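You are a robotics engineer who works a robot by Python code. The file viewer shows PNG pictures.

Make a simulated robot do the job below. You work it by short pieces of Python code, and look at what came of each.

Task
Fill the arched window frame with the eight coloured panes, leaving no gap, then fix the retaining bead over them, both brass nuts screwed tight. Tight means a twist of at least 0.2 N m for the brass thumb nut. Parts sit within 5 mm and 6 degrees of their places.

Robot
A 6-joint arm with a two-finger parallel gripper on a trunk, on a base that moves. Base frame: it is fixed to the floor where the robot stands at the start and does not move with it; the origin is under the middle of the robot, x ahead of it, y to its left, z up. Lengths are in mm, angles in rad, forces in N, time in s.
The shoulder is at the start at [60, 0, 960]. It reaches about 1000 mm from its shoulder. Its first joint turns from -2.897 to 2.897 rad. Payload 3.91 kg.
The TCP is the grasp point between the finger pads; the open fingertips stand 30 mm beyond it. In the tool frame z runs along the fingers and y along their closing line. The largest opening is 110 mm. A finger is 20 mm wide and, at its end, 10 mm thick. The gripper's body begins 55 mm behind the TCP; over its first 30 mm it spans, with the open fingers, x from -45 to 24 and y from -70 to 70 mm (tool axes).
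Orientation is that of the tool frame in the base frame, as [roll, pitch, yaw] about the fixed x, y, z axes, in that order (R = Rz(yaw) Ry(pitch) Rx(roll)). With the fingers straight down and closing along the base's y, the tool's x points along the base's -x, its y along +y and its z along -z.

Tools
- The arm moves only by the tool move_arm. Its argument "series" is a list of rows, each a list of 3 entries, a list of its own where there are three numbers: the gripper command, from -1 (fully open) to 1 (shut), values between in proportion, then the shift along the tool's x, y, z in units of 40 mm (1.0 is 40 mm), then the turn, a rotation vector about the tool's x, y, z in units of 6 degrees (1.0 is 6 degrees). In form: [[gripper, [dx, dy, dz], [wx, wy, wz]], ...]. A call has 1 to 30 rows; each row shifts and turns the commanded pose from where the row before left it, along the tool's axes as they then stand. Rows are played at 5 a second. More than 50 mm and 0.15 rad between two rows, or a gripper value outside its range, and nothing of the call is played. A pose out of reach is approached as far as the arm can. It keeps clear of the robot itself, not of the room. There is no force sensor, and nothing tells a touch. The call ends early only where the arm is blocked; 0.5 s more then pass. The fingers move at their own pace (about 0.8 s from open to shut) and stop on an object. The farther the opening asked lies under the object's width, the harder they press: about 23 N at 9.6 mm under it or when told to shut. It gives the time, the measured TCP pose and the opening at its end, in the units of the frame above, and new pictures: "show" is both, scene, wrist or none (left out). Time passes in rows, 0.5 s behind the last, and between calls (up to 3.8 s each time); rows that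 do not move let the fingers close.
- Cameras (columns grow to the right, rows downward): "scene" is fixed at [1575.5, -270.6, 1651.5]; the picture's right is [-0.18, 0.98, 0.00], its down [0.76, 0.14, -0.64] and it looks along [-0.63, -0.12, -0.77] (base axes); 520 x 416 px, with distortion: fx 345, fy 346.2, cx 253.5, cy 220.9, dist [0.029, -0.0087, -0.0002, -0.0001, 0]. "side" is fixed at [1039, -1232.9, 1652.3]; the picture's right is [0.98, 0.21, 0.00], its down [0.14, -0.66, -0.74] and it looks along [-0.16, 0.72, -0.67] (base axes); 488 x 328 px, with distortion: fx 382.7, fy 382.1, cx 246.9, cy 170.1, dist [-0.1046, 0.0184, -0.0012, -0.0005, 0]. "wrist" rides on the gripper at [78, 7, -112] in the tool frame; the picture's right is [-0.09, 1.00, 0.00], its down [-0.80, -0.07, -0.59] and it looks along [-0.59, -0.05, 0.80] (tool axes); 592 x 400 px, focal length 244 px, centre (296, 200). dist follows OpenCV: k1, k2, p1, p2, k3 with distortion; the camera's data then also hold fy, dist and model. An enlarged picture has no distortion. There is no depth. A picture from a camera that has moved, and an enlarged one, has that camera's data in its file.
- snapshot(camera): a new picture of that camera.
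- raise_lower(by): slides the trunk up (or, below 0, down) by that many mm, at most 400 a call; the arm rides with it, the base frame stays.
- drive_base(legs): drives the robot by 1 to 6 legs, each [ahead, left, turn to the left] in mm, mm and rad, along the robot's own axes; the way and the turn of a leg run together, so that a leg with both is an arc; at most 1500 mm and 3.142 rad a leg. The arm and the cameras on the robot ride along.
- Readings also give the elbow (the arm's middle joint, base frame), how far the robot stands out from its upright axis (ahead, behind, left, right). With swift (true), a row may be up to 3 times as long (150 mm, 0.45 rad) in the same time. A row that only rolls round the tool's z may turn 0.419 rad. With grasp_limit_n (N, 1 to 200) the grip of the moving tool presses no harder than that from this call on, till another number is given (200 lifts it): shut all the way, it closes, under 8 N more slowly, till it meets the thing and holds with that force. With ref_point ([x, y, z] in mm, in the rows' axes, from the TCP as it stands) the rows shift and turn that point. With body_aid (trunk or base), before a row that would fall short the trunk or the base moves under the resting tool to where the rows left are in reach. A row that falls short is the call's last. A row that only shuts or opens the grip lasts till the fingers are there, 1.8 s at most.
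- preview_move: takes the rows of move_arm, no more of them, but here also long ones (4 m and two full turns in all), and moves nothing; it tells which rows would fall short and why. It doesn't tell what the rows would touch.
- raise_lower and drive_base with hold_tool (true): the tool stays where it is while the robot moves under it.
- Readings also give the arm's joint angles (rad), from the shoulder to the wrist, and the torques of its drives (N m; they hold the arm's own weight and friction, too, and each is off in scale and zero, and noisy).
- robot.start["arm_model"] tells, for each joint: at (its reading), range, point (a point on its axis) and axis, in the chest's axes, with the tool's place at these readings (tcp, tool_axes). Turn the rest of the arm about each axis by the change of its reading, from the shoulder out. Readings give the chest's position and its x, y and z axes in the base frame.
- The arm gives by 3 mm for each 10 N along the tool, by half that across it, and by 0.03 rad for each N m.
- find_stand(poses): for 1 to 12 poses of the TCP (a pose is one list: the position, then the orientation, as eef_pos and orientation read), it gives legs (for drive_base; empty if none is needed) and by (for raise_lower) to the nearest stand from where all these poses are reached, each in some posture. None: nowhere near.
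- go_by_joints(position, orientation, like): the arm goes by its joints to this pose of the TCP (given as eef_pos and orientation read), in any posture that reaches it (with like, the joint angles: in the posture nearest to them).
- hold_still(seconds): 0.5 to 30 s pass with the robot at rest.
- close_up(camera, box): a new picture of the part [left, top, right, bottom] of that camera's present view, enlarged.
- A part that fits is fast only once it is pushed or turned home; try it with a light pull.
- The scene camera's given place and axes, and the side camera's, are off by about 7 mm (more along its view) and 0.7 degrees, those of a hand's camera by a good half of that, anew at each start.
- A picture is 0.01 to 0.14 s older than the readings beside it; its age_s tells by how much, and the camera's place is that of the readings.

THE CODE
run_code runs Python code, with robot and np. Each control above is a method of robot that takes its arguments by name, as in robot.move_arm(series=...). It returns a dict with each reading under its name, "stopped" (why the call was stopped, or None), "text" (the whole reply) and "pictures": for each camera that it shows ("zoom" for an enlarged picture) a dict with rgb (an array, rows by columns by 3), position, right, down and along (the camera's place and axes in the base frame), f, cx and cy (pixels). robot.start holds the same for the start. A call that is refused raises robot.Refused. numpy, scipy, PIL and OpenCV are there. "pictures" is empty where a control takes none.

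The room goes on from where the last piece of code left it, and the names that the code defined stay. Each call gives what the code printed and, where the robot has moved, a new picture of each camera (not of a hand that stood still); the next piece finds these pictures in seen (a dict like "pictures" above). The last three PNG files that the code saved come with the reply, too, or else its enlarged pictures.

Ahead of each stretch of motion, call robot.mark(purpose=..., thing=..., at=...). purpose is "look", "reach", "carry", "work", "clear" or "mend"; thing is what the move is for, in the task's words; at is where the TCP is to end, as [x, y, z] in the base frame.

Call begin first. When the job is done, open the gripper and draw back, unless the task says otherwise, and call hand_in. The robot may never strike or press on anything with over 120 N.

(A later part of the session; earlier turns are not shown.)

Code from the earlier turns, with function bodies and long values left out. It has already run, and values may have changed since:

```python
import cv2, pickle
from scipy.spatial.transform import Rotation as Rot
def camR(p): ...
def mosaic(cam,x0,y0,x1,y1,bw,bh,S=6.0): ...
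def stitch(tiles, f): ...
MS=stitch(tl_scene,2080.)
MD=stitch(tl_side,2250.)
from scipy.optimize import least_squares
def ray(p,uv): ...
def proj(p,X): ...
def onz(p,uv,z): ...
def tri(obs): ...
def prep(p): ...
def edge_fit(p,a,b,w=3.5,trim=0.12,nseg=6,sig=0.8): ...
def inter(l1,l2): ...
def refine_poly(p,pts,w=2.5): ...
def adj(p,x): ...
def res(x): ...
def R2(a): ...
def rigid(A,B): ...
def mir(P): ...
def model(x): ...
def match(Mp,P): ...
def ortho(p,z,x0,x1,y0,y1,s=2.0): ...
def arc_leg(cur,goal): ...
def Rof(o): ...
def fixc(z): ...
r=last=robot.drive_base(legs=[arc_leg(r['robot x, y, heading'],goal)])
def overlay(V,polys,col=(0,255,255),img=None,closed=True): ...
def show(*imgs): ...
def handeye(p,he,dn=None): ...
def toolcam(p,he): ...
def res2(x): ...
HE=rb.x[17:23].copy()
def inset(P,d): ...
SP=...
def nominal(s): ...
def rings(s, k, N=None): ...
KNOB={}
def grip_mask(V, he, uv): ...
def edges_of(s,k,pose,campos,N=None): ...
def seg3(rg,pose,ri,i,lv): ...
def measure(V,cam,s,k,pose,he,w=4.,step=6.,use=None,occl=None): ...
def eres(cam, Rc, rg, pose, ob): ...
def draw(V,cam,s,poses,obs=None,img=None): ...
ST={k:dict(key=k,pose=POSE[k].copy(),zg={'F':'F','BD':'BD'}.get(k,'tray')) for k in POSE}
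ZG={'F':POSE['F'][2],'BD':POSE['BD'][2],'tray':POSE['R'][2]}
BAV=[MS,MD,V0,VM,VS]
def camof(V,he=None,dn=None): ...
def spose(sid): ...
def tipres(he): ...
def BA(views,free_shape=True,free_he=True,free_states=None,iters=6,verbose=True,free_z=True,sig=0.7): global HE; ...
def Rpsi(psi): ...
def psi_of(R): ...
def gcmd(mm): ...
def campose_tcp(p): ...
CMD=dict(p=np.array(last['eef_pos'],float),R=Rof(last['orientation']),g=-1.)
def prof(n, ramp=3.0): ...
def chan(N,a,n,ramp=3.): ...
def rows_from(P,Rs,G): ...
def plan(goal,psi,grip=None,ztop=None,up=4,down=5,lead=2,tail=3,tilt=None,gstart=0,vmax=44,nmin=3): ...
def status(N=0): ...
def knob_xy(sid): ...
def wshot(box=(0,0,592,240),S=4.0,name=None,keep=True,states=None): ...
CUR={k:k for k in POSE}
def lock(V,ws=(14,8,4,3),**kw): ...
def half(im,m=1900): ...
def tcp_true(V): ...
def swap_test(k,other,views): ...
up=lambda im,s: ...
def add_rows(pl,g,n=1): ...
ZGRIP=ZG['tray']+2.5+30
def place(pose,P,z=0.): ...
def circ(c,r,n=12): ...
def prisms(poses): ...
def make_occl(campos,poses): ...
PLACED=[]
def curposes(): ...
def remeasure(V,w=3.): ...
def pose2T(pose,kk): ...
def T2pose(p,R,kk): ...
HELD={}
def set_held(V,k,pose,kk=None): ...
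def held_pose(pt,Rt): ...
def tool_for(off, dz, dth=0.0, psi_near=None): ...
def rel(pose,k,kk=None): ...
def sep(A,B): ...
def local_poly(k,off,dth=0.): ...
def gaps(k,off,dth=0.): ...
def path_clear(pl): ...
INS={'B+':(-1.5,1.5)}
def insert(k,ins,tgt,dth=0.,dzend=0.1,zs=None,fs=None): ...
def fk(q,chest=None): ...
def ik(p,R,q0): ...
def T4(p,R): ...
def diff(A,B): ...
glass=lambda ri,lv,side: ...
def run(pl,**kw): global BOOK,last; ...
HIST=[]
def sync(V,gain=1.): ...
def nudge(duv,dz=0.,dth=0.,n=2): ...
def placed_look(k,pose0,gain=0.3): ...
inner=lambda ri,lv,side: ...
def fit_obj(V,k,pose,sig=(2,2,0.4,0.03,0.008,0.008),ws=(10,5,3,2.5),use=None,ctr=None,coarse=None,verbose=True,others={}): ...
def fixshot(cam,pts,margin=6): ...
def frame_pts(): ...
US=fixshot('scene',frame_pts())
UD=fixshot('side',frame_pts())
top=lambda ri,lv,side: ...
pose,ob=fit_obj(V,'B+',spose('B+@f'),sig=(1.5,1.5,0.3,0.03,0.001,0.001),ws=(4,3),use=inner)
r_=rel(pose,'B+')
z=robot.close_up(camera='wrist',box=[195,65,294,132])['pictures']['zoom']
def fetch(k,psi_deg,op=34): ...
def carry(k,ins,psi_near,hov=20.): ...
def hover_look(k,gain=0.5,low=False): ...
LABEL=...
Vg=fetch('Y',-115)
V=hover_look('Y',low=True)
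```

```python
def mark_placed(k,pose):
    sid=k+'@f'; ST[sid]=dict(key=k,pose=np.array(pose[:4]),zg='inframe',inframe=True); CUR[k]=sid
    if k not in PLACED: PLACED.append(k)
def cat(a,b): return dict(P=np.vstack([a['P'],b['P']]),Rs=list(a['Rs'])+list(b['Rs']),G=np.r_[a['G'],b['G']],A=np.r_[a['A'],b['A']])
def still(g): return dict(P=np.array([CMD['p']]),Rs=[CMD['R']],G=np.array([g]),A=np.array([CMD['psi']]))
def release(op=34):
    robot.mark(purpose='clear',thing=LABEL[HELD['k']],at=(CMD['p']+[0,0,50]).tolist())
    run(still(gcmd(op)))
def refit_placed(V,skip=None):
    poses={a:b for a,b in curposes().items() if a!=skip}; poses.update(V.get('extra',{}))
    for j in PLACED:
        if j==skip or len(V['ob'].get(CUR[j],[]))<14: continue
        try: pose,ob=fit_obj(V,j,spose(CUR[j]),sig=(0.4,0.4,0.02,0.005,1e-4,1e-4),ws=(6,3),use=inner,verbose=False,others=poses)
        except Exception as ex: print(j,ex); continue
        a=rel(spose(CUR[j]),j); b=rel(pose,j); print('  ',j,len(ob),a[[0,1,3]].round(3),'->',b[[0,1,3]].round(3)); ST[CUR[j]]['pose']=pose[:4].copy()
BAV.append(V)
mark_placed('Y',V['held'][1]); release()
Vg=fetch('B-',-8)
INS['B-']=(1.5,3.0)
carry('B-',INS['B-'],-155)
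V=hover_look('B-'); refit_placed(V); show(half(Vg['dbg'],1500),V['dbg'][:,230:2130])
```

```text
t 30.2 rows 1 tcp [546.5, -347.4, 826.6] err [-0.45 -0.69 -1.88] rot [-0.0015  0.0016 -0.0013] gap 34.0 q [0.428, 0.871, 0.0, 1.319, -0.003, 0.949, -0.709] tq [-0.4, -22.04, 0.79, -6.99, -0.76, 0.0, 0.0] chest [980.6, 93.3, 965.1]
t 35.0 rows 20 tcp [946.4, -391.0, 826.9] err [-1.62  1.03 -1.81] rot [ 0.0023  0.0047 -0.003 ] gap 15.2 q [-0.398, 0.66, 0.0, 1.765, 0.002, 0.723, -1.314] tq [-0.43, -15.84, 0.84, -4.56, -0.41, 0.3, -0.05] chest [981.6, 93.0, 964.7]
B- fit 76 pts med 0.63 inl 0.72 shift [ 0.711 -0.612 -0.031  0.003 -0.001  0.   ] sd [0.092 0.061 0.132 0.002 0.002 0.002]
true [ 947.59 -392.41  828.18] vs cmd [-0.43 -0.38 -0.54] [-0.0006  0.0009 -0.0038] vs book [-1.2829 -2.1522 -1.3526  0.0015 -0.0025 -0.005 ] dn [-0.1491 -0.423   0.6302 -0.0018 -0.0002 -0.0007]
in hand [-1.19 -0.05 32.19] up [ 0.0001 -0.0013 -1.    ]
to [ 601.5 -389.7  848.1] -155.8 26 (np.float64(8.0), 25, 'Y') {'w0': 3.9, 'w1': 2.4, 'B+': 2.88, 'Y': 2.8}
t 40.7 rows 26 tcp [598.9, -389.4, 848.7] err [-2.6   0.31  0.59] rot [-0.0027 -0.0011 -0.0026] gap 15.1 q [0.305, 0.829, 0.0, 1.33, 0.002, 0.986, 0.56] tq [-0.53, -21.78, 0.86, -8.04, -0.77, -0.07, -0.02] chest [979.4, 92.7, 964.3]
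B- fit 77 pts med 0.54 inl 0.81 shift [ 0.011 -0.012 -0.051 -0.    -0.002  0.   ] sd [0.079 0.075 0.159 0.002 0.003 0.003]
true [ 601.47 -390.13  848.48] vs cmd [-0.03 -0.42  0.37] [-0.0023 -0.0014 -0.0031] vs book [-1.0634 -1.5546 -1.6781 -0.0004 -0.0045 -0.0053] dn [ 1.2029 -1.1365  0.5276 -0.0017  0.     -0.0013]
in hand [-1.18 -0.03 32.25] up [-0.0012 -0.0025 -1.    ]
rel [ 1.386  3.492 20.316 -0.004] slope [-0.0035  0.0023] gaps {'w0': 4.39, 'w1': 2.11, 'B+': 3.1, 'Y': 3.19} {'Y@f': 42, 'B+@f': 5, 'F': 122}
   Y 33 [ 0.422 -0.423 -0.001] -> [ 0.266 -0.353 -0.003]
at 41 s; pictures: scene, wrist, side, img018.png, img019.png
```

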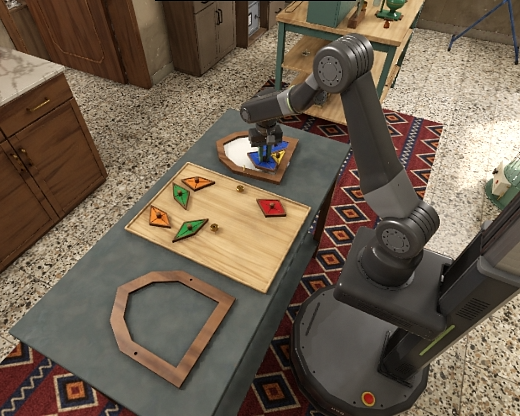

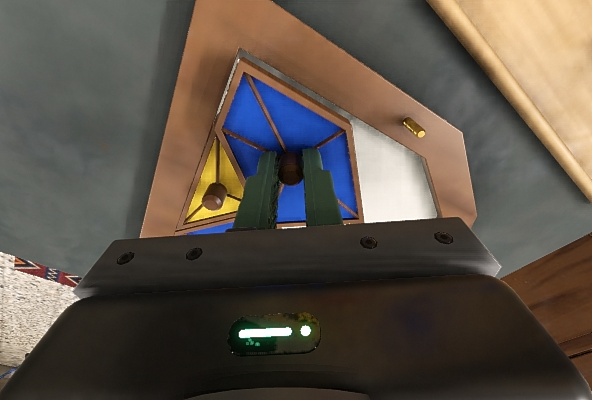

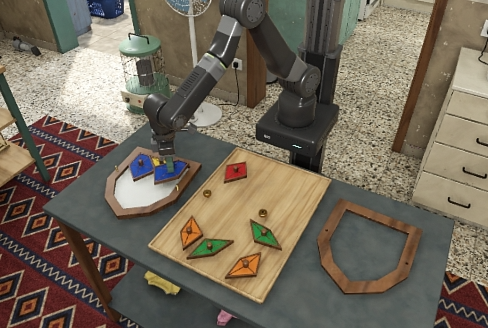

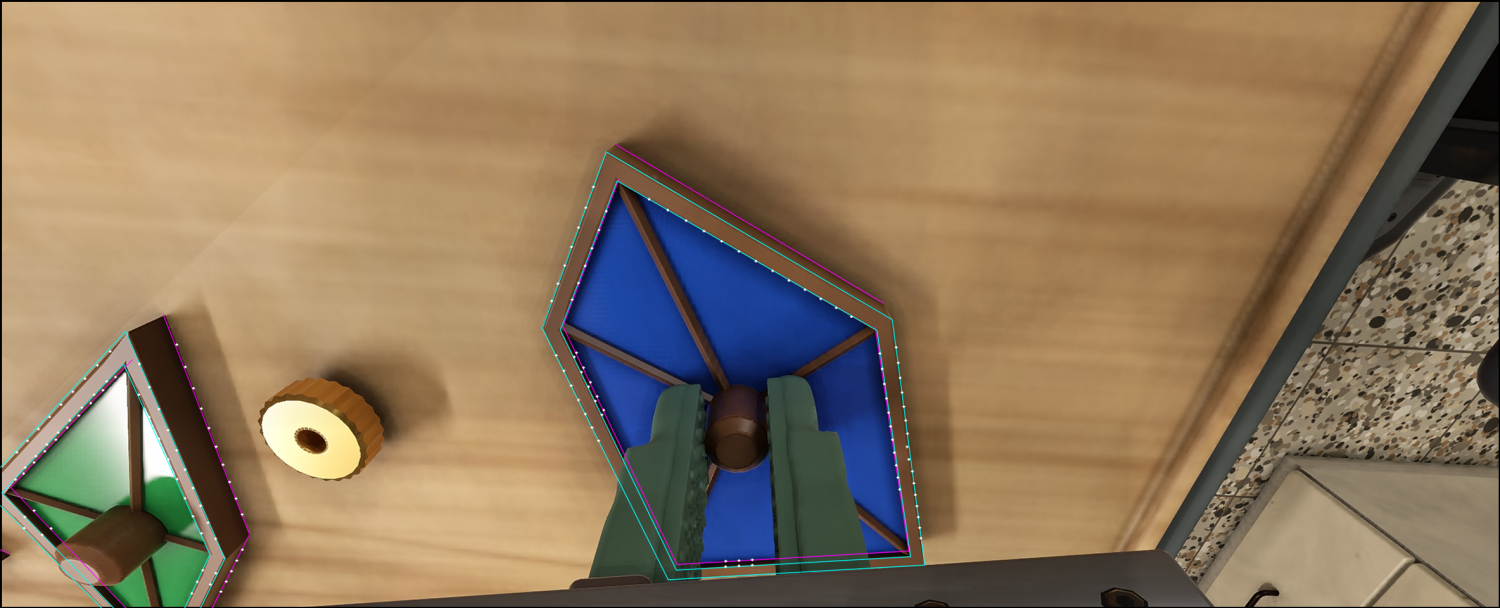

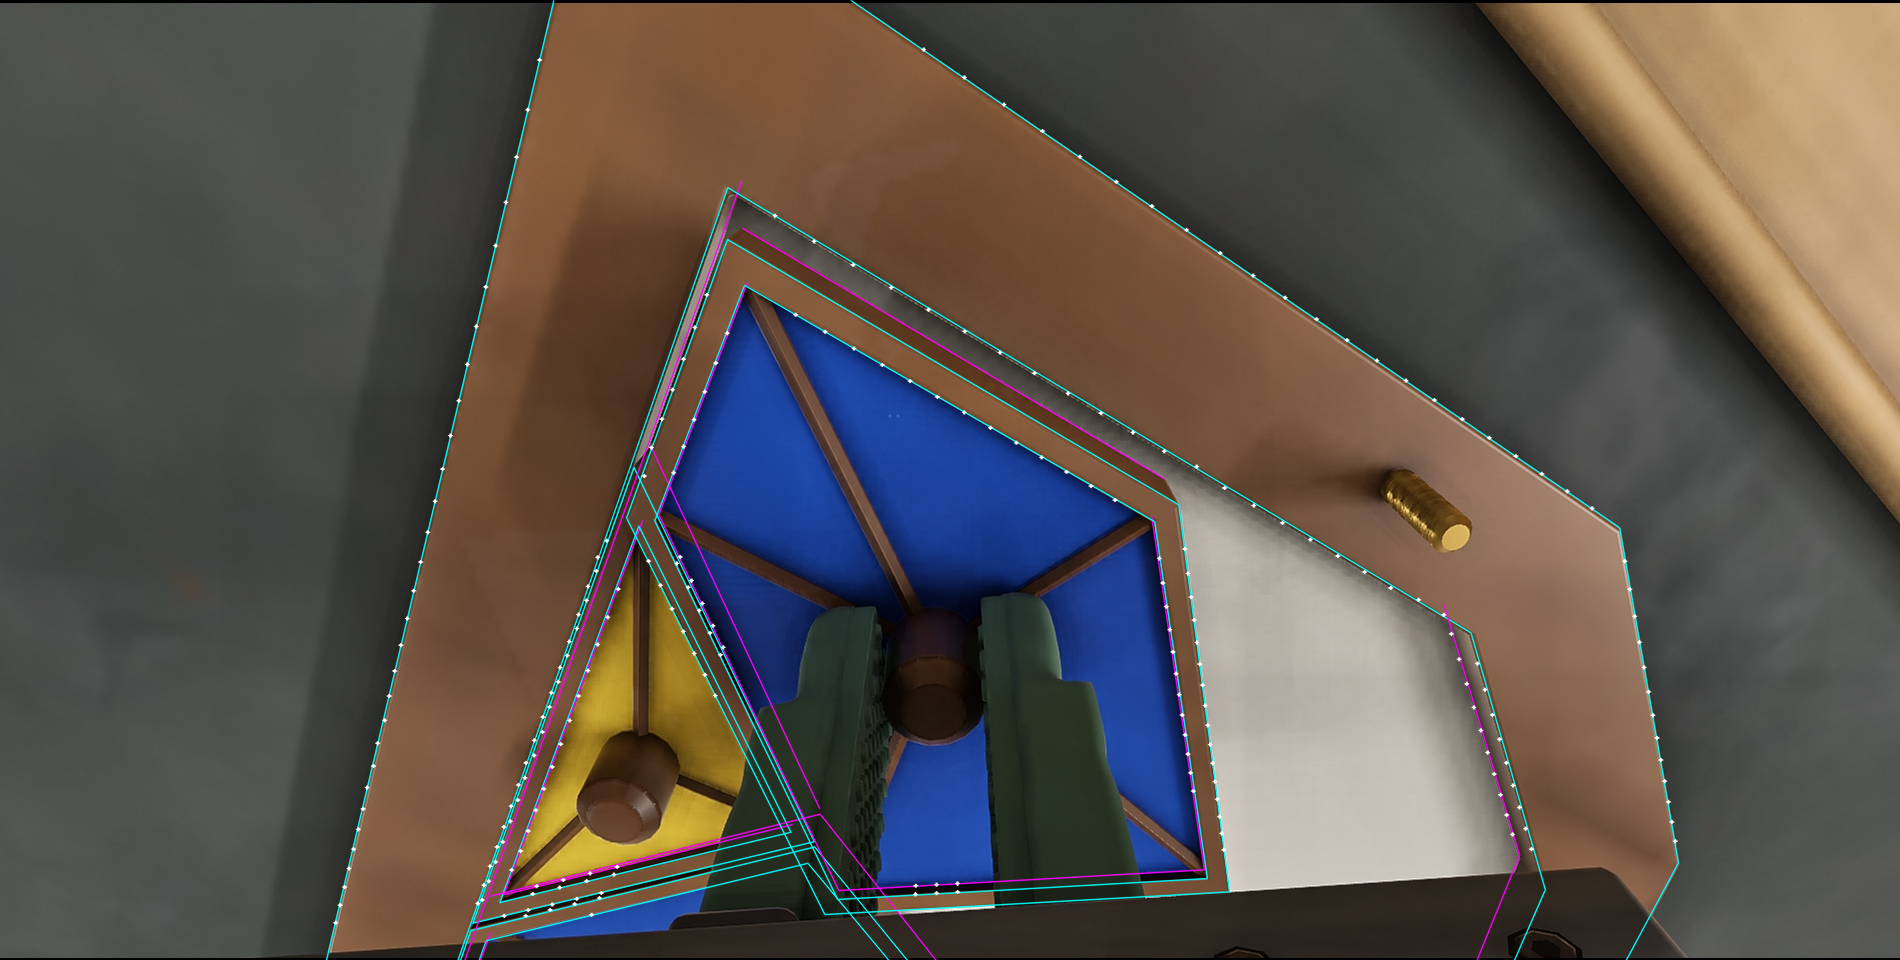

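```python
BAV.append(V)
def insert2(k,ins,tgt,dzend=0.5,dth=0.,long=False):
    z0=rel(held_pose(CMD['p'],CMD['R']),k)[2]
    if long: zs=[z0-(z0-12)*0.25,z0-(z0-12)*0.6,11.5,7.5,4.2,2.2,1.2,0.8,dzend]; fs=[0,0,0,0.03,0.22,0.52,0.8,0.95,1]
    else: zs=[z0-(z0-12)*0.25,z0-(z0-12)*0.6,11.5,7.5,4.0,1.8,0.9,dzend]; fs=[0,0,0,0.06,0.4,0.78,0.96,1]
    return insert(k,ins,tgt,dth=dth,zs=zs,fs=fs)
run(insert2('B-',INS['B-'],(-0.65,-0.7)))
V=hover_look('B-',low=True); refit_placed(V); show(V['dbg'][:,230:2130])
```

```text
t 42.6 rows 8 tcp [601.4, -387.6, 828.1] err [-2.88 -1.17 -0.56] rot [-0.0013 -0.0018 -0.0001] gap 15.1 q [0.305, 0.855, 0.0, 1.353, 0.0, 0.937, 0.56] tq [-1.53, -21.44, 0.81, -6.59, -0.49, -0.04, 0.01] chest [979.3, 92.8, 964.4]
B- fit 47 pts med 0.25 inl 0.77 shift [-0.121 -0.177 -0.055 -0.001 -0.001 -0.   ] sd [0.11  0.175 0.183 0.004 0.003 0.003]
true [ 603.82 -387.68  828.09] vs cmd [-0.46 -1.24 -0.58] [-0.0032 -0.0019  0.0001] vs book [-1.422  -2.5835 -2.425  -0.0025 -0.0056 -0.0037] dn [ 0.5883 -0.2731  0.5349  0.0002  0.0009 -0.0015]
in hand [-1.37  0.08 32.3 ] up [-0.0021 -0.0029 -1.    ]
rel [-0.393  0.889 -0.132 -0.001] slope [-0.0034  0.0027] gaps {'w0': 1.79, 'w1': 0.45, 'B+': 3.29, 'Y': 2.46} {'Y@f': 34, 'F': 113}
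   Y 24 [ 0.266 -0.353 -0.003] -> [-0.029 -0.277 -0.004]
at 43 s; pictures: scene, wrist, side, img020.png
```

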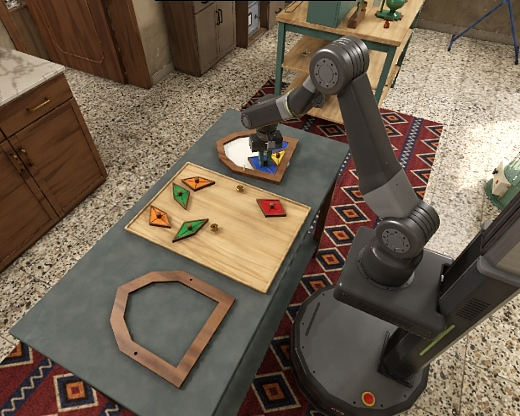

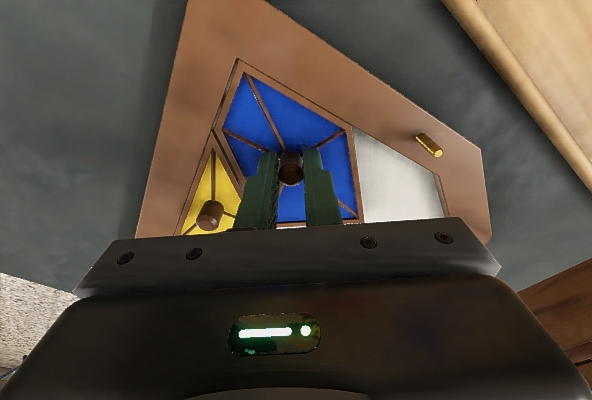

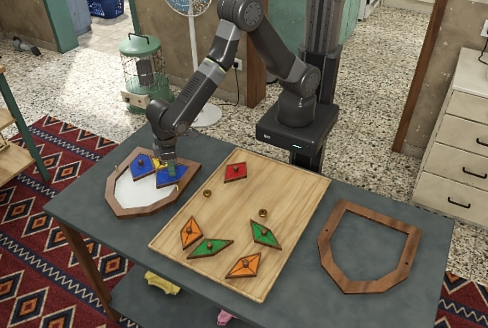

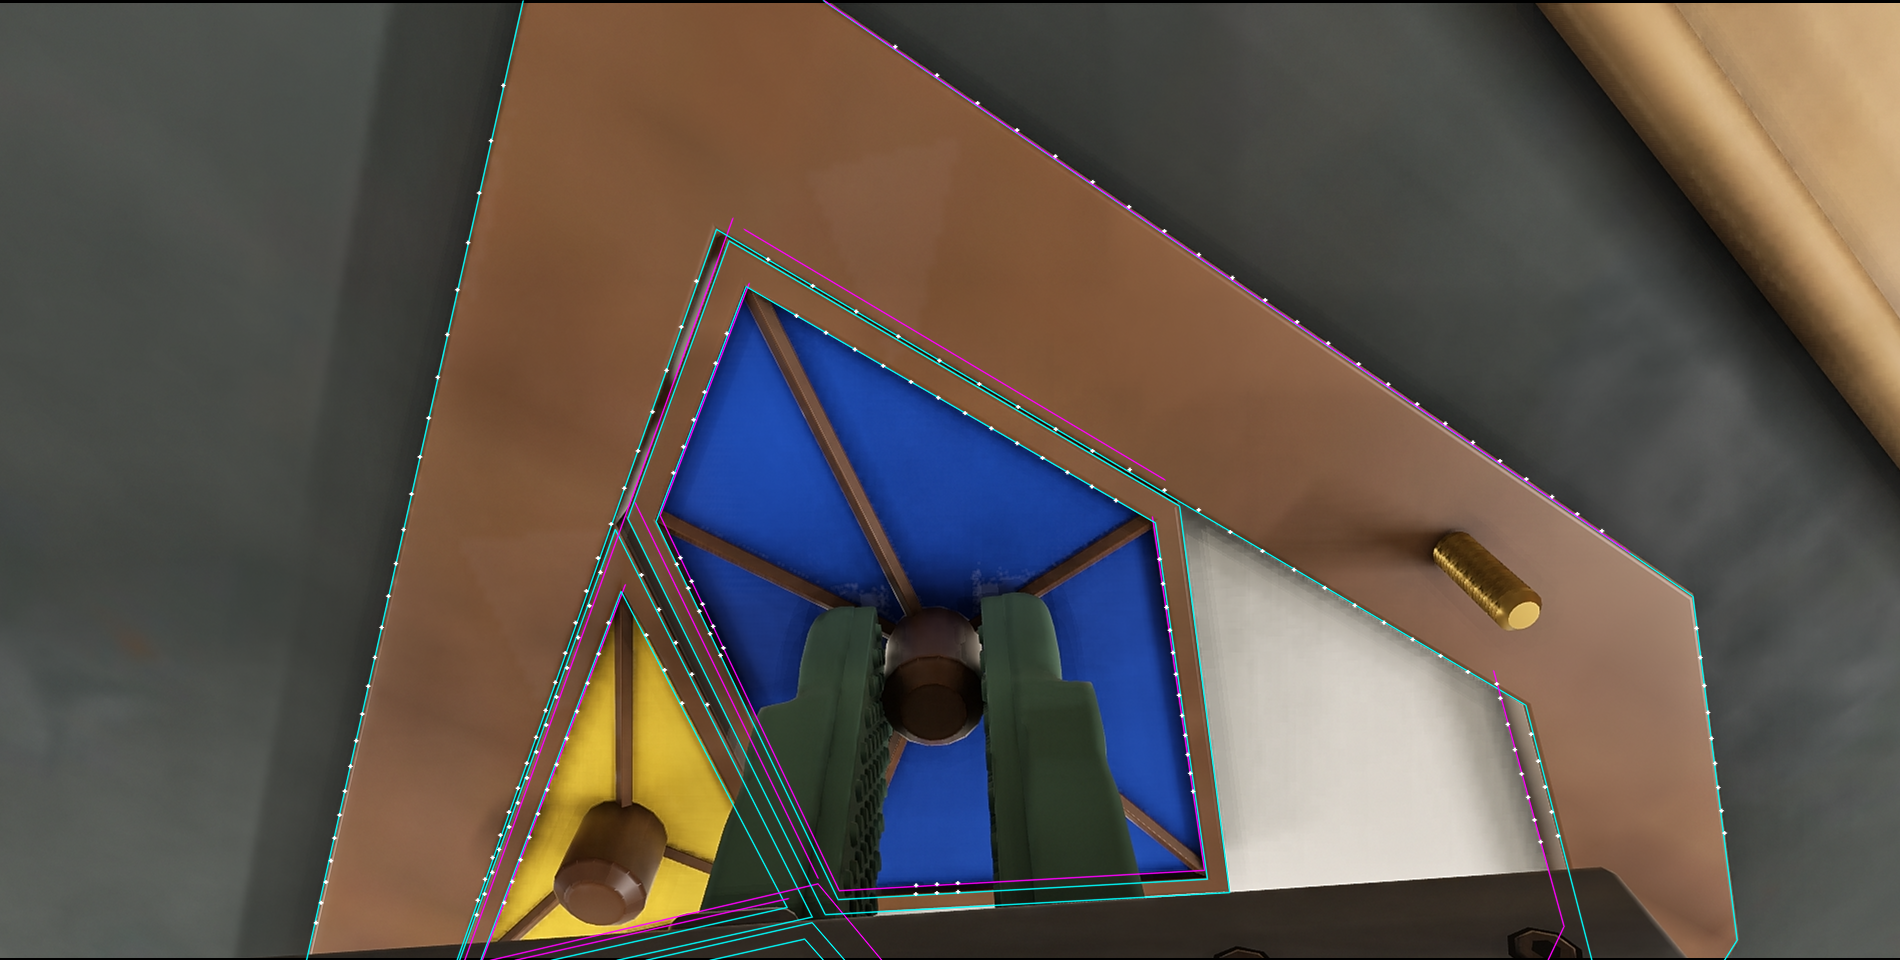

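```python
BAV.append(V)
run(add_rows(nudge((0.1,-1.1),dz=0.2),gcmd(34)))
def placed_look(k,pose0,gain=0.2):
    mark_placed(k,pose0); sid=CUR[k]
    V=wshot((0,0,592,240),4,'placed '+k,states=[s for a,s in CUR.items() if a!=k]); V['extra']={k:spose(sid)}; lock(V)
    pose,ob=fit_obj(V,k,spose(sid),sig=(1.5,1.5,0.3,0.03,0.001,0.001),ws=(14,7,4,3),use=inner); ST[sid]['pose']=pose[:4].copy(); V['states'].append(sid); V['extra']={}
    remeasure(V,3); sync(V,gain); r_=rel(pose,k); print('placed',k,r_.round(3),gaps(k,r_[:2],r_[3]))
    V['dbg']=draw(V,camof(V),SP,{a:b for a,b in curposes().items() if a=='F' or a in PLACED},V['ob']); return V
Vp=placed_look('B-',held_pose(CMD['p'],CMD['R'])); BAV.append(Vp)
def best_ins(k,rmax,around=(0,0)):
    best=None
    for u in np.arange(-rmax,rmax+.01,0.25):
        for v in np.arange(-rmax,rmax+.01,0.25):
            if u*u+v*v>rmax*rmax: continue
            o=np.array([u,v])+around; m=min(gaps_fast(k,o))
            if best is None or m>best[0]+1e-6: best=(m,o)
    return best
def gaps_fast(k,off,_c={}):
    key=(k,tuple(np.round(np.concatenate([ST[CUR[j]]['pose'] for j in PLACED]),4)))
    if _c.get('key')!=key:
        F=rings(SP,'F')[1][0]; e=np.roll(F,-1,0)-F; e/=np.linalg.norm(e,axis=1)[:,None]; n=np.c_[e[:,1],-e[:,0]]*-np.sign(cv2.contourArea(F.astype(np.float32),True))
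        A=local_poly(k,np.zeros(2)); Q=[]
        for j in PLACED:
            if j==k: continue
            r_=rel(spose(CUR[j]),j); B=local_poly(j,r_[:2],r_[3]); ns=[];cs=[]
            for P_,Q_,sg in ((A,B,-1),(B,A,1)):
                e=np.roll(P_,-1,0)-P_; e/=np.linalg.norm(e,axis=1)[:,None]; s=np.sign(cv2.contourArea(P_.astype(np.float32),True)); m=s*np.c_[e[:,1],-e[:,0]]
                cs.append((((Q_[None]-P_[:,None])*m[:,None]).sum(2)).min(1)); ns.append(sg*m)
            Q.append((np.vstack(ns),np.concatenate(cs)))
        _c.update(key=key,n=n,c=((A[None]-F[:,None])*n[:,None]).sum(2).min(1),Q=Q)
    return [(_c['c']+_c['n']@off).min()]+[(c+n@off).max() for n,c in _c['Q']]
for rm in (0.5,3,6,9): b=best_ins('G+',rm); print(rm,b,gaps('G+',b[1]))
r_=rel(spose(CUR['B-']),'B-')
if abs(r_[1]+0.6)<0.8:
    Vg=fetch('G+',-66)
    INS['G+']=best_ins('G+',9)[1]
    carry('G+',INS['G+'],-186)
    V=hover_look('G+'); refit_placed(V); show(half(Vp['dbg'],1300),half(Vg['dbg'],1300),V['dbg'][:,230:2130])
```

```text
t 43.8 rows 3 tcp [603.9, -385.8, 828.1] err [-0.24  0.15 -0.47] rot [-0.0024  0.0022  0.0019] gap 34.4 q [0.304, 0.85, 0.0, 1.361, -0.002, 0.93, 0.56] tq [-0.24, -21.18, 0.81, -7.36, -0.71, 0.09, -0.07] chest [979.6, 92.9, 964.3]
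B- fit 45 pts med 0.35 inl 0.84 shift [-0.04  -0.449 -0.32   0.001 -0.    -0.   ] sd [0.121 0.25  0.218 0.004 0.001 0.001]
true [ 605.75 -386.48  828.36] vs cmd [ 1.62 -0.53 -0.21] [-0.0021  0.0011  0.0016] vs book [ 0.4265 -2.4936 -2.351  -0.003  -0.0036 -0.0022] dn [ 0.6098 -0.2122  0.1438 -0.0001  0.0004 -0.0006]
placed B- [-0.413 -0.458 -0.32   0.   ] {'w0': 0.44, 'w1': 0.49, 'B+': 2.63, 'Y': 1.14}
0.5 (np.float64(0.7757569234642476), array([0.  , 0.25])) {'w4': 1.31, 'w5': 0.78, 'w6': 0.9, 'B+': 0.91}
3 (np.float64(0.9384363763967628), array([-1.  ,  1.25])) {'w4': 0.96, 'w5': 1.12, 'w6': 1.9, 'B+': 0.94}
6 (np.float64(0.9384363763967628), array([-1.  ,  1.25])) {'w4': 0.96, 'w5': 1.12, 'w6': 1.9, 'B+': 0.94}
9 (np.float64(0.9384363763967628), array([-1.  ,  1.25])) {'w4': 0.96, 'w5': 1.12, 'w6': 1.9, 'B+': 0.94}
t 49.4 rows 21 tcp [807.8, -649.6, 828.4] err [ 0.74  0.82 -0.31] rot [ 0.0002 -0.0005  0.0033] gap 15.2 q [-0.152, 1.145, 0.0, 0.735, 0.002, 1.265, -0.555] tq [1.52, -25.65, 0.76, -7.61, -1.01, -0.06, -0.06] chest [981.5, 91.8, 965.4]
G+ fit 52 pts med 0.12 inl 0.92 shift [ 0.853 -0.099 -0.01  -0.001 -0.     0.   ] sd [0.092 0.097 0.138 0.002 0.002 0.002]
true [ 808.07 -649.39  828.57] vs cmd [ 1.01  1.03 -0.14] [0.002  0.0011 0.0041] vs book [-0.7645 -1.7386 -1.0672  0.0007 -0.0033  0.0007] dn [-0.8384 -0.9664  1.7466  0.0009  0.0007 -0.0014]
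in hand [-1.04 -0.6  32.57] up [ 0.0022 -0.0004 -1.    ]
to [ 451.3 -451.1  848.5] -186.4 23 (np.float64(8.0), 22, 'B+') {'w4': 0.96, 'w5': 1.12, 'w6': 1.9, 'B+': 0.94}
t 54.9 rows 23 tcp [450.6, -451.0, 845.9] err [-0.73  0.06 -2.59] rot [-0.002   0.0004 -0.0005] gap 15.2 q [0.436, 1.133, 0.0, 0.703, 0.002, 1.307, 0.963] tq [-0.64, -28.07, 0.71, -8.99, -0.95, -0.05, 0.0] chest [979.5, 92.5, 964.6]
G+ fit 52 pts med 0.46 inl 0.69 shift [-0.226 -0.433 -0.137  0.002 -0.001 -0.001] sd [0.093 0.127 0.188 0.003 0.003 0.003]
true [ 451.37 -451.07  846.98] vs cmd [ 0.04 -0.01 -1.51] [-0.0013 -0.0011 -0.0009] vs book [-1.0777 -1.666  -4.0931 -0.0019 -0.0052 -0.0031] dn [ 0.7583 -1.0845  0.4436 -0.0001 -0.0018 -0.0011]
in hand [-1.22 -0.15 32.71] up [ 0.0015  0.0001 -1.    ]
rel [-0.931  1.753 18.352  0.001] slope [-0.0019  0.0006] gaps {'w4': 0.56, 'w5': 0.79, 'w6': 1.74, 'B+': 1.44} {'Y@f': 40, 'B+@f': 106, 'B-@f': 1, 'F': 102}
   B+ 102 [ 1.041 -0.403  0.005] -> [ 0.995 -0.532  0.003]
   Y 31 [-0.029 -0.277 -0.004] -> [ 0.231 -0.266 -0.003]
at 55 s; pictures: scene, wrist, side, img021.png, img022.png, img023.png
```

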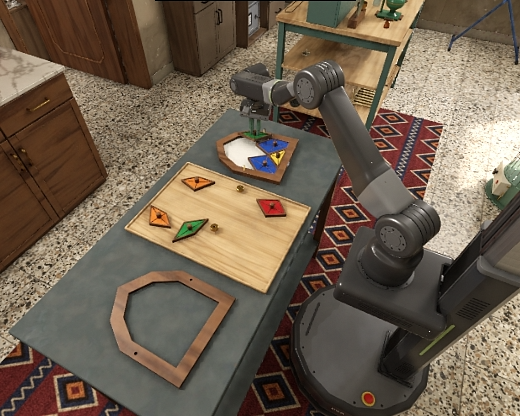

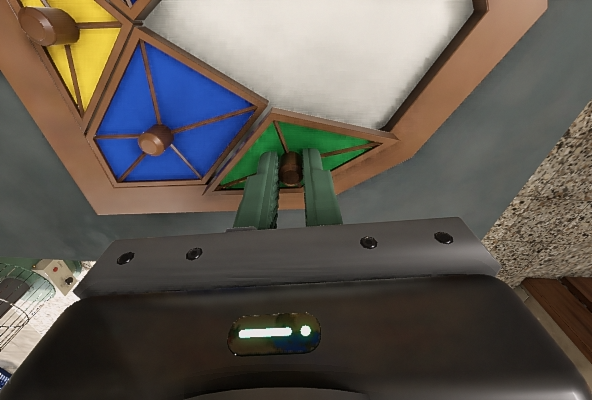

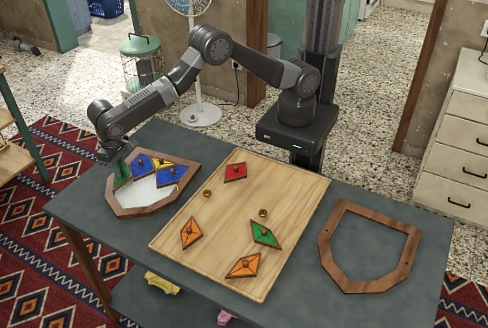

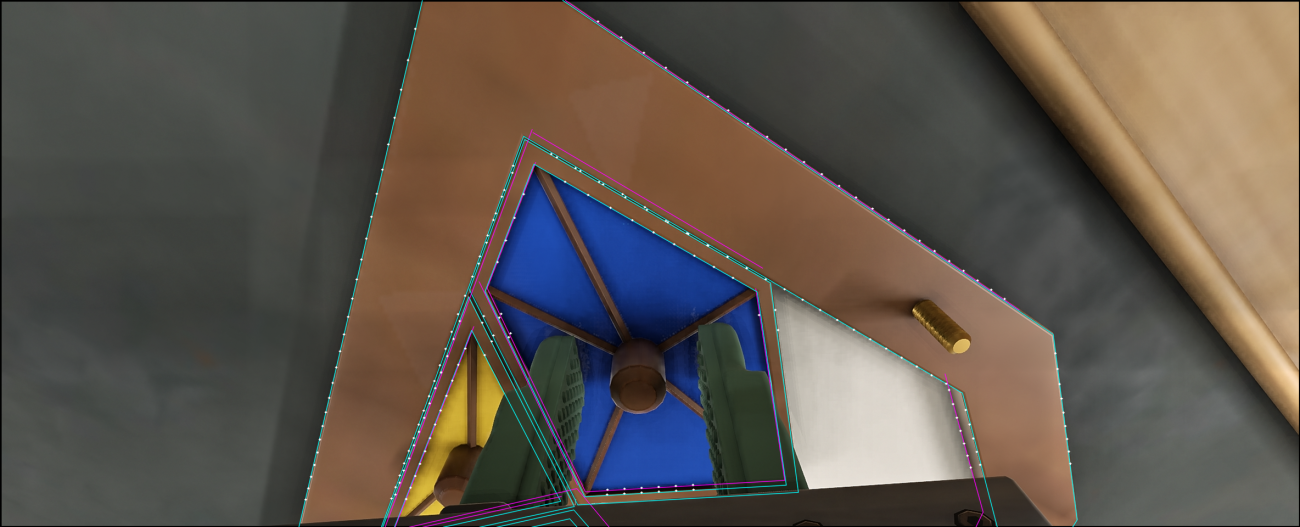

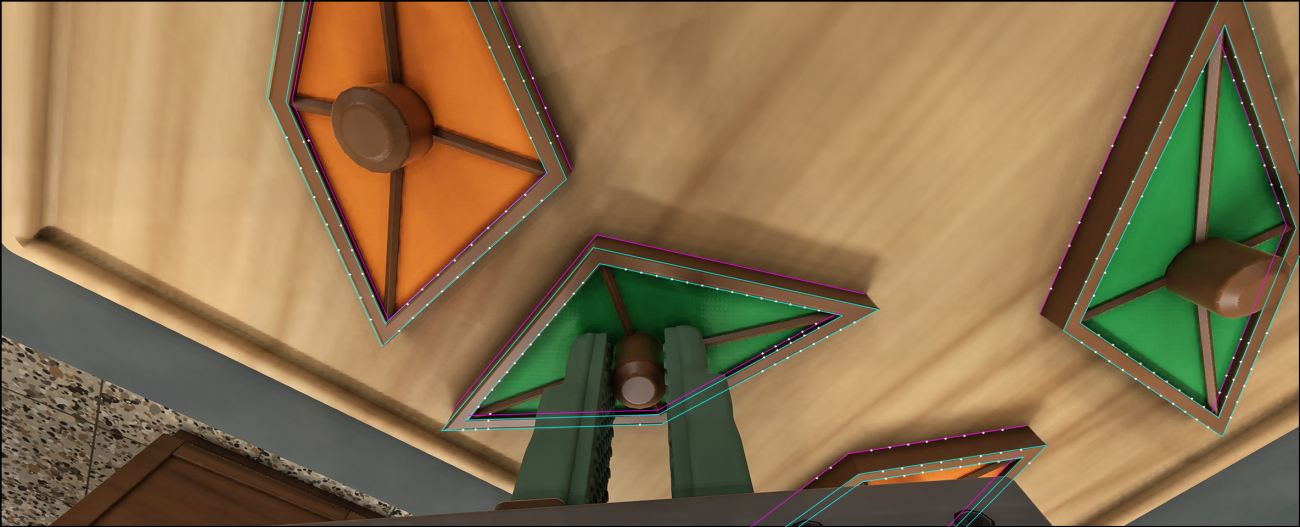

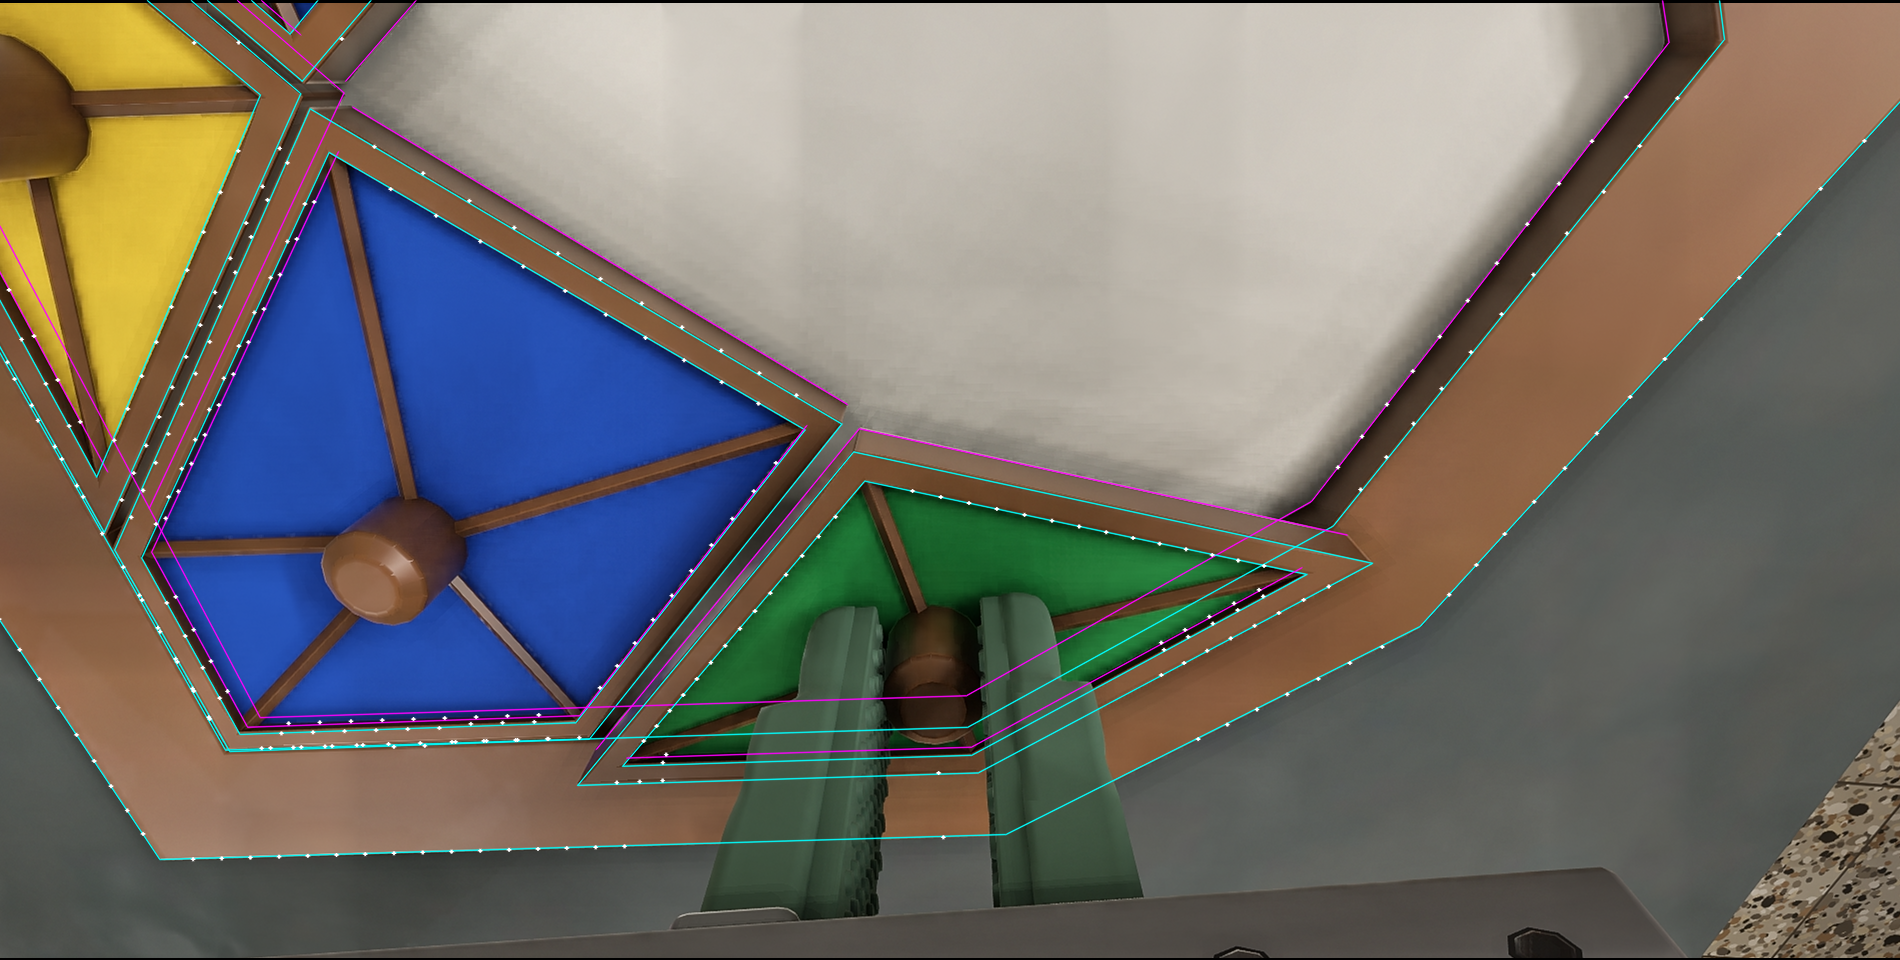

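```python
BAV+= [Vg,V]
for V_ in BAV:
    if V_['kind']=='wrist': V_['sig']=(0.9,0.002)
for w in (3,2.5):
    for V_ in BAV: remeasure(V_,w)
    sd=BA(BAV,iters=5)
for j in PLACED: print(j,rel(spose(CUR[j]),j).round(3))
for V_ in HIST: print(V_['name'],diff(T4(*tcp_true(V_)),V_['book']).round(4))
pg,obg=fit_obj(Vg,'G+',Vg['held'][1],sig=(2,2,0.15,0.03,0.002,0.002),ws=(4,3)); set_held(Vg,'G+',pg)
hp=held_pose(*tcp_true(V)); print('by grip view',rel(hp,'G+').round(3))
pose,ob=fit_obj(V,'G+',hp,sig=(1,1,0.2,0.02,0.003,0.003),ws=(4,3)); print('by hover view',rel(pose,'G+').round(3))
from scipy.optimize import minimize
def best3(k,rmax,tmax,x0=(0,0,0)):
    def allg(x):
        A=local_poly(k,x[:2],x[2]/50); F=rings(SP,'F')[1][0]; e=np.roll(F,-1,0)-F; e/=np.linalg.norm(e,axis=1)[:,None]; n=np.c_[e[:,1],-e[:,0]]*-np.sign(cv2.contourArea(F.astype(np.float32),True))
        o=list(((A[None]-F[:,None])*n[:,None]).sum(2).ravel())
        for j in PLACED:
            if j!=k: r_=rel(spose(CUR[j]),j); o.append(sep(A,local_poly(j,r_[:2],r_[3])))
        return np.array(o)
    best=None
    for s in ([0,0,0],[-3,3,3],[3,3,-3],[-3,0,-3],[3,0,3],[0,-3,0]):
        r_=minimize(lambda y:-y[3],np.r_[s,-3.],method='SLSQP',constraints=[dict(type='ineq',fun=lambda y:np.r_[allg(y[:3])-y[3],rmax**2-y[0]**2-y[1]**2,(tmax*50)**2-y[2]**2])])
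        if best is None or allg(r_.x[:3]).min()>best[0]: best=(allg(r_.x[:3]).min(),r_.x[:2],r_.x[2]/50)
    return best
for rm,tm in ((3,0.02),(6,0.08),(10,0.15),(16,0.3)): b=best3('G+',rm,tm); print(rm,tm,b,gaps('G+',b[1],b[2]))
a=Vg['rgb'][400:850,750:1650]; b=V['rgb'][400:850,750:1650]
show(up(np.dstack([a[...,1],b[...,1],b[...,1]]),2))
```

```text
median px [0.15 0.22 0.26 0.32 0.2  0.35 0.39 0.56 0.52 0.59 0.34 0.32 0.59 0.72 0.39 0.32 0.44]
{'w': 102.09, 'h1': 71.81, 'b': 60.12, 'ya': 59.83, 'rx': 44.02, 'ry': 127.82, 'rt': 182.83, 'hs': 144.79, 'ax': 63.99, 'ay': 207.96, 'H': 245.86, 'd': 0.51, 'df': 0.54, 'rw': 3.94, 'gd': 2.56, 'pt': 11.54, 'fo': 27.53, 'fd': 12.12, 'ft': 17.64, 'bi': 5.09, 'bo': 27.5, 'bt': 0.02}
HE [-2.7864  1.4982  1.5875 -0.0082 -0.0031 -0.0033] sd [0.3759 0.2563 0.6566 0.0007 0.0008 0.0014]
Z {'F': 795.88, 'BD': 787.83, 'tray': 795.87, 'inframe': 795.83}
median px [0.14 0.22 0.26 0.31 0.19 0.22 0.21 0.5  0.51 0.4  0.3  0.23 0.68 0.68 0.4  0.21 0.23]
{'w': 102.04, 'h1': 71.9, 'b': 60.12, 'ya': 59.85, 'rx': 44.0, 'ry': 127.86, 'rt': 182.74, 'hs': 144.76, 'ax': 63.93, 'ay': 207.91, 'H': 245.8, 'd': 0.5, 'df': 0.57, 'rw': 3.96, 'gd': 2.54, 'pt': 11.53, 'fo': 27.57, 'fd': 12.11, 'ft': 17.63, 'bi': 5.05, 'bo': 27.55, 'bt': 0.02}
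HE [-2.7909  1.5172  1.5688 -0.008  -0.0029 -0.0033] sd [0.3752 0.2557 0.6566 0.0007 0.0008 0.0014]
Z {'F': 795.89, 'BD': 787.86, 'tray': 795.88, 'inframe': 795.85}
B+ [ 0.708 -0.742 -0.039  0.002]
Y [ 0.065 -0.442 -0.039 -0.006]
B- [-0.947 -0.614 -0.039 -0.001]
hoverB+ [-1.37   -1.3114 -2.1991  0.0029 -0.0029 -0.006 ]
gripB+ [-1.3464 -2.0596 -1.7625  0.002  -0.0013 -0.0039]
hover B+ [-0.9936  0.1822 -2.014  -0.0023 -0.0016 -0.0025]
hover B+ [-1.1597 -1.4086 -2.2368  0.0013 -0.0045  0.0014]
placed B+ [-1.8471  0.1144 -2.7233 -0.0015 -0.0043  0.0039]
grip Y [ 0.2629 -2.5441 -0.7873 -0.0012 -0.0002  0.0016]
hover Y [-0.7898 -0.7904 -3.1232  0.0038 -0.0032 -0.0032]
hover Y [-0.7287 -1.3435 -2.2557  0.0038 -0.0022 -0.0017]
grip B- [-1.283  -2.1532 -1.3521  0.0015 -0.0025 -0.005 ]
hover B- [-1.6409 -0.9468 -2.1388  0.0003 -0.0043 -0.004 ]
hover B- [-1.97   -2.0937 -2.6878 -0.0011 -0.0059 -0.004 ]
placed B- [-0.1164 -1.9863 -2.581  -0.0019 -0.0034 -0.0025]
grip G+ [-0.339  -1.2134 -1.288   0.     -0.0023  0.0014]
hover G+ [-1.5009 -0.9781 -4.3946 -0.0018 -0.0036 -0.0024]
G+ fit 48 pts med 0.18 inl 0.85 shift [-0.022  0.269  0.003 -0.    -0.     0.   ] sd [0.13  0.205 0.143 0.002 0.002 0.002]
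in hand [-1.08 -1.07 32.35] up [ 0.002  -0.0019 -1.    ]
by grip view [-0.556  0.61  18.437 -0.002]
G+ fit 49 pts med 0.42 inl 0.96 shift [-0.265 -0.319 -0.084  0.004 -0.    -0.001] sd [0.109 0.149 0.19  0.003 0.003 0.003]
by hover view [-0.347  0.969 18.353  0.002]
3 0.02 (np.float64(1.3495896317028482), array([-1.87343541,  2.34312612]), np.float64(0.017455438540153093)) {'w4': 1.35, 'w5': 1.35, 'w6': 1.81, 'B+': 1.35}
6 0.08 (np.float64(1.540608335043455), array([-3.71611338,  4.71067951]), np.float64(0.04406105897144988)) {'w4': 1.54, 'w5': 1.54, 'w6': 1.93, 'B+': 1.54}
10 0.15 (np.float64(1.9155252988269922), array([-6.24605401,  7.80940523]), np.float64(0.07912373464662076)) {'w4': 1.92, 'w5': 1.92, 'w6': 2.21, 'B+': 1.92}
16 0.3 (np.float64(2.729543114376167), array([-10.19301115,  12.33298521]), np.float64(0.13093559631708623)) {'w4': 2.73, 'w5': 2.73, 'w6': 2.91, 'B+': 2.73}
at 55 s; pictures: img024.png
```

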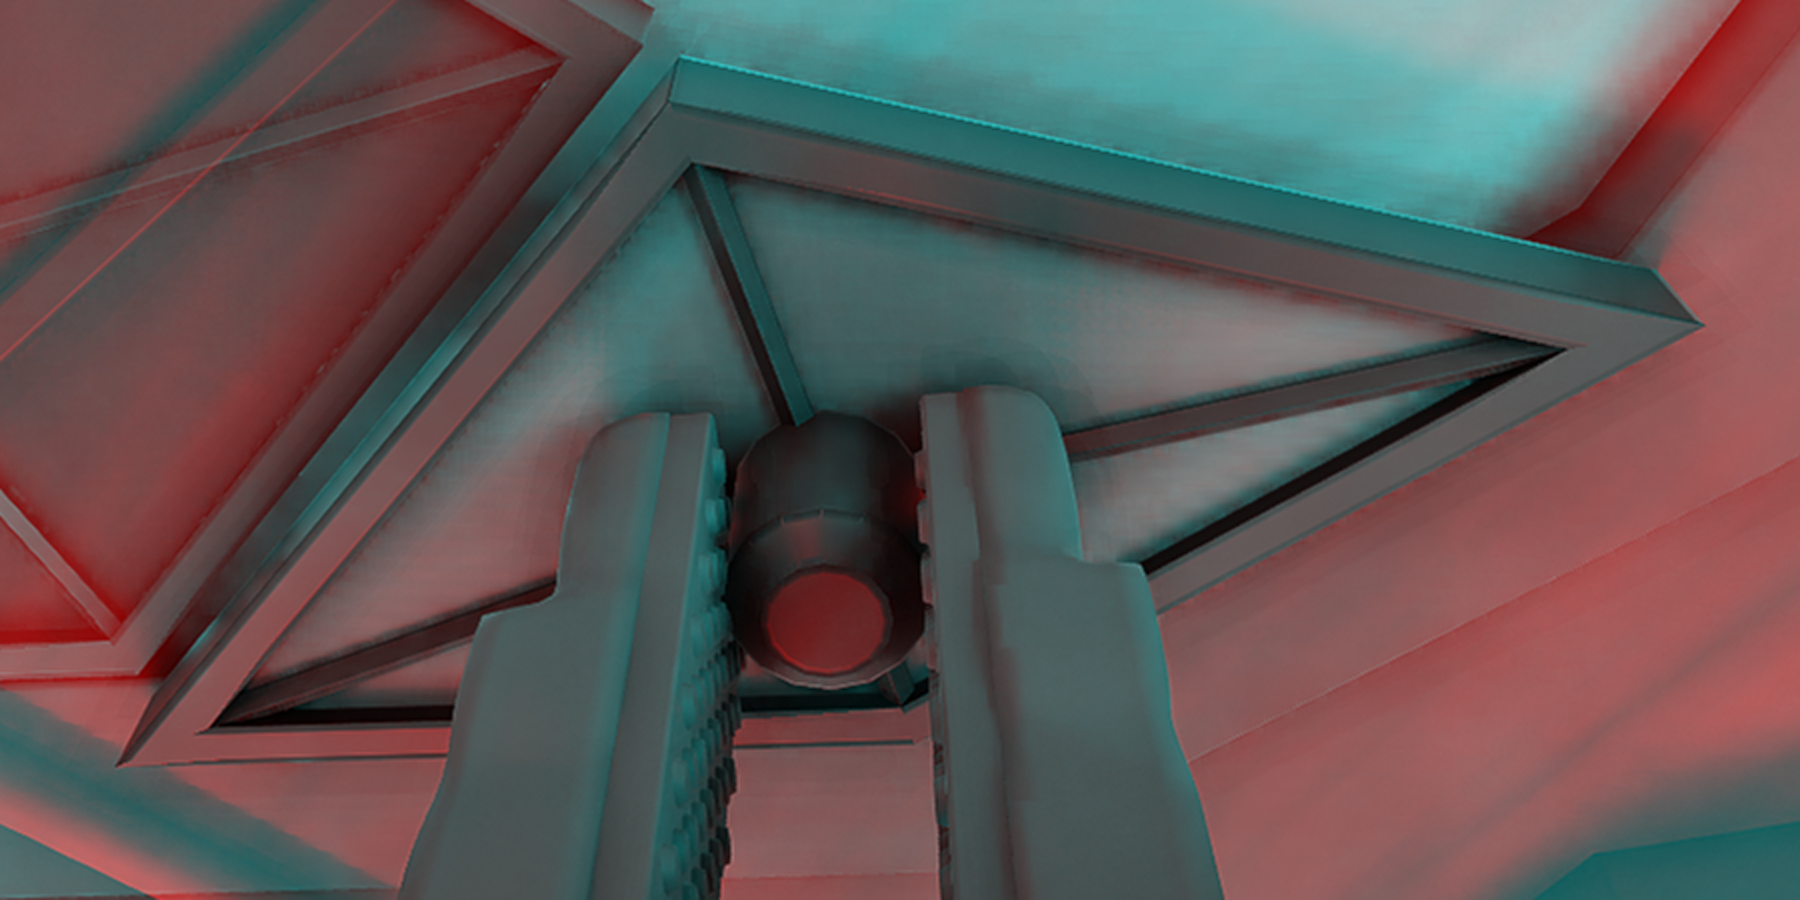

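```python
pm=pose.copy(); pm[:2]=0; kk=KNOB['G+']; pm[3]=(pose[3]+hp[3]+2*np.pi*np.round((pose[3]-hp[3])/(2*np.pi)))/2
pm[:2]=(place(pose,kk)[0,:2]*0.65+place(hp,kk)[0,:2]*0.35)-R2(pm[3])@kk
set_held(V,'G+',pm); sync(V,0.5)
def path_rel(keys):
    P=[];Rs=[];A=[]
    for u,v,th,z in keys:
        pt,psi,tl=tool_for((u,v),z,th); P.append(pt);A.append(psi);Rs.append(Rot.from_rotvec(tl).as_matrix()@Rpsi(psi))
    return dict(P=np.array(P),Rs=Rs,A=np.array(A),G=np.full(len(P),CMD['g']))
def slide_in(k,ent,tgt,dzend=0.8,pre=(0.45,0.9,1.)):
    r0=rel(held_pose(CMD['p'],CMD['R']),k); a=r0[[0,1,3]]; z0=r0[2]; ent=np.array(ent); tgt=np.array(tgt); keys=[]
    for f,z in zip(pre,np.linspace(z0,14.2,len(pre)+1)[1:]): keys.append((*(a+f*(ent-a)),z))
    for f,z in zip((0,0.02,0.18,0.45,0.73,0.93,1),(11,7,4,2.3,1.5,1.1,dzend)): keys.append((*(ent+f*(tgt-ent)),z))
    print([min(gaps(k,np.array(q[:2]),q[2]).values()) for q in keys])
    return path_rel(keys)
b=best3('G+',13,0.3); ent=np.r_[b[1],b[2]]; print(b)
pl=slide_in('G+',ent,(0.85,-0.45,0)); print(path_clear(pl))
run(pl)
V=hover_look('G+',low=True); refit_placed(V); show(V['dbg'][:,230:2130],V['rgb'][300:900,600:1800])
```

```text
in hand [-1.23 -0.85 32.43] up [ 0.0016 -0.0013 -1.    ]
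true [ 450.95 -450.38  846.68] vs cmd [-0.4   0.68 -1.06] [-0.0005  0.0011  0.0003] vs book [-1.5009 -0.9781 -4.3946 -0.0018 -0.0036 -0.0024] dn [ 0.5264 -0.3537  0.0211  0.0001 -0.0001 -0.0003]
(np.float64(2.2852478457767837), array([-8.19712095, 10.08995581]), np.float64(0.10514015338050489))
[1.49, 2.12, 2.29, 2.29, 2.24, 1.95, 1.45, 0.81, 0.37, 0.22]
(np.float64(1.3), 9, 'B+')
t 57.4 rows 10 tcp [449.8, -448.7, 829.3] err [-0.11  0.26  0.18] rot [ 0.0047  0.0031 -0.0012] gap 15.2 q [0.436, 1.154, 0.0, 0.714, -0.007, 1.281, 0.963] tq [-0.37, -28.28, 0.86, -9.14, -0.93, 0.04, -0.05] chest [979.5, 92.5, 964.6]
G+ fit 40 pts med 0.09 inl 1.0 shift [ 0.446 -0.984 -0.039 -0.001 -0.    -0.   ] sd [0.09  0.12  0.187 0.002 0.003 0.003]
true [ 450.1  -448.61  829.23] vs cmd [0.19 0.35 0.11] [0.006  0.0025 0.0019] vs book [-1.0288 -0.9904 -3.7652  0.0044 -0.0016 -0.0007] dn [ 0.2727  0.7483  1.1631  0.0006  0.0003 -0.0006]
in hand [-0.68  0.08 32.46] up [ 0.0016 -0.0012 -1.    ]
rel [ 0.231 -0.111  0.88   0.001] slope [ 0.0034 -0.0056] gaps {'w4': 1.61, 'w5': 0.93, 'w6': 0.78, 'B+': 1.16} {'Y@f': 38, 'B+@f': 117, 'F': 108}
   B+ 102 [ 0.708 -0.742  0.002] -> [ 0.751 -0.762  0.001]
   Y 31 [ 0.065 -0.442 -0.006] -> [ 0.101 -0.499 -0.006]
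at 57 s; pictures: scene, wrist, side, img025.png, img026.png
```

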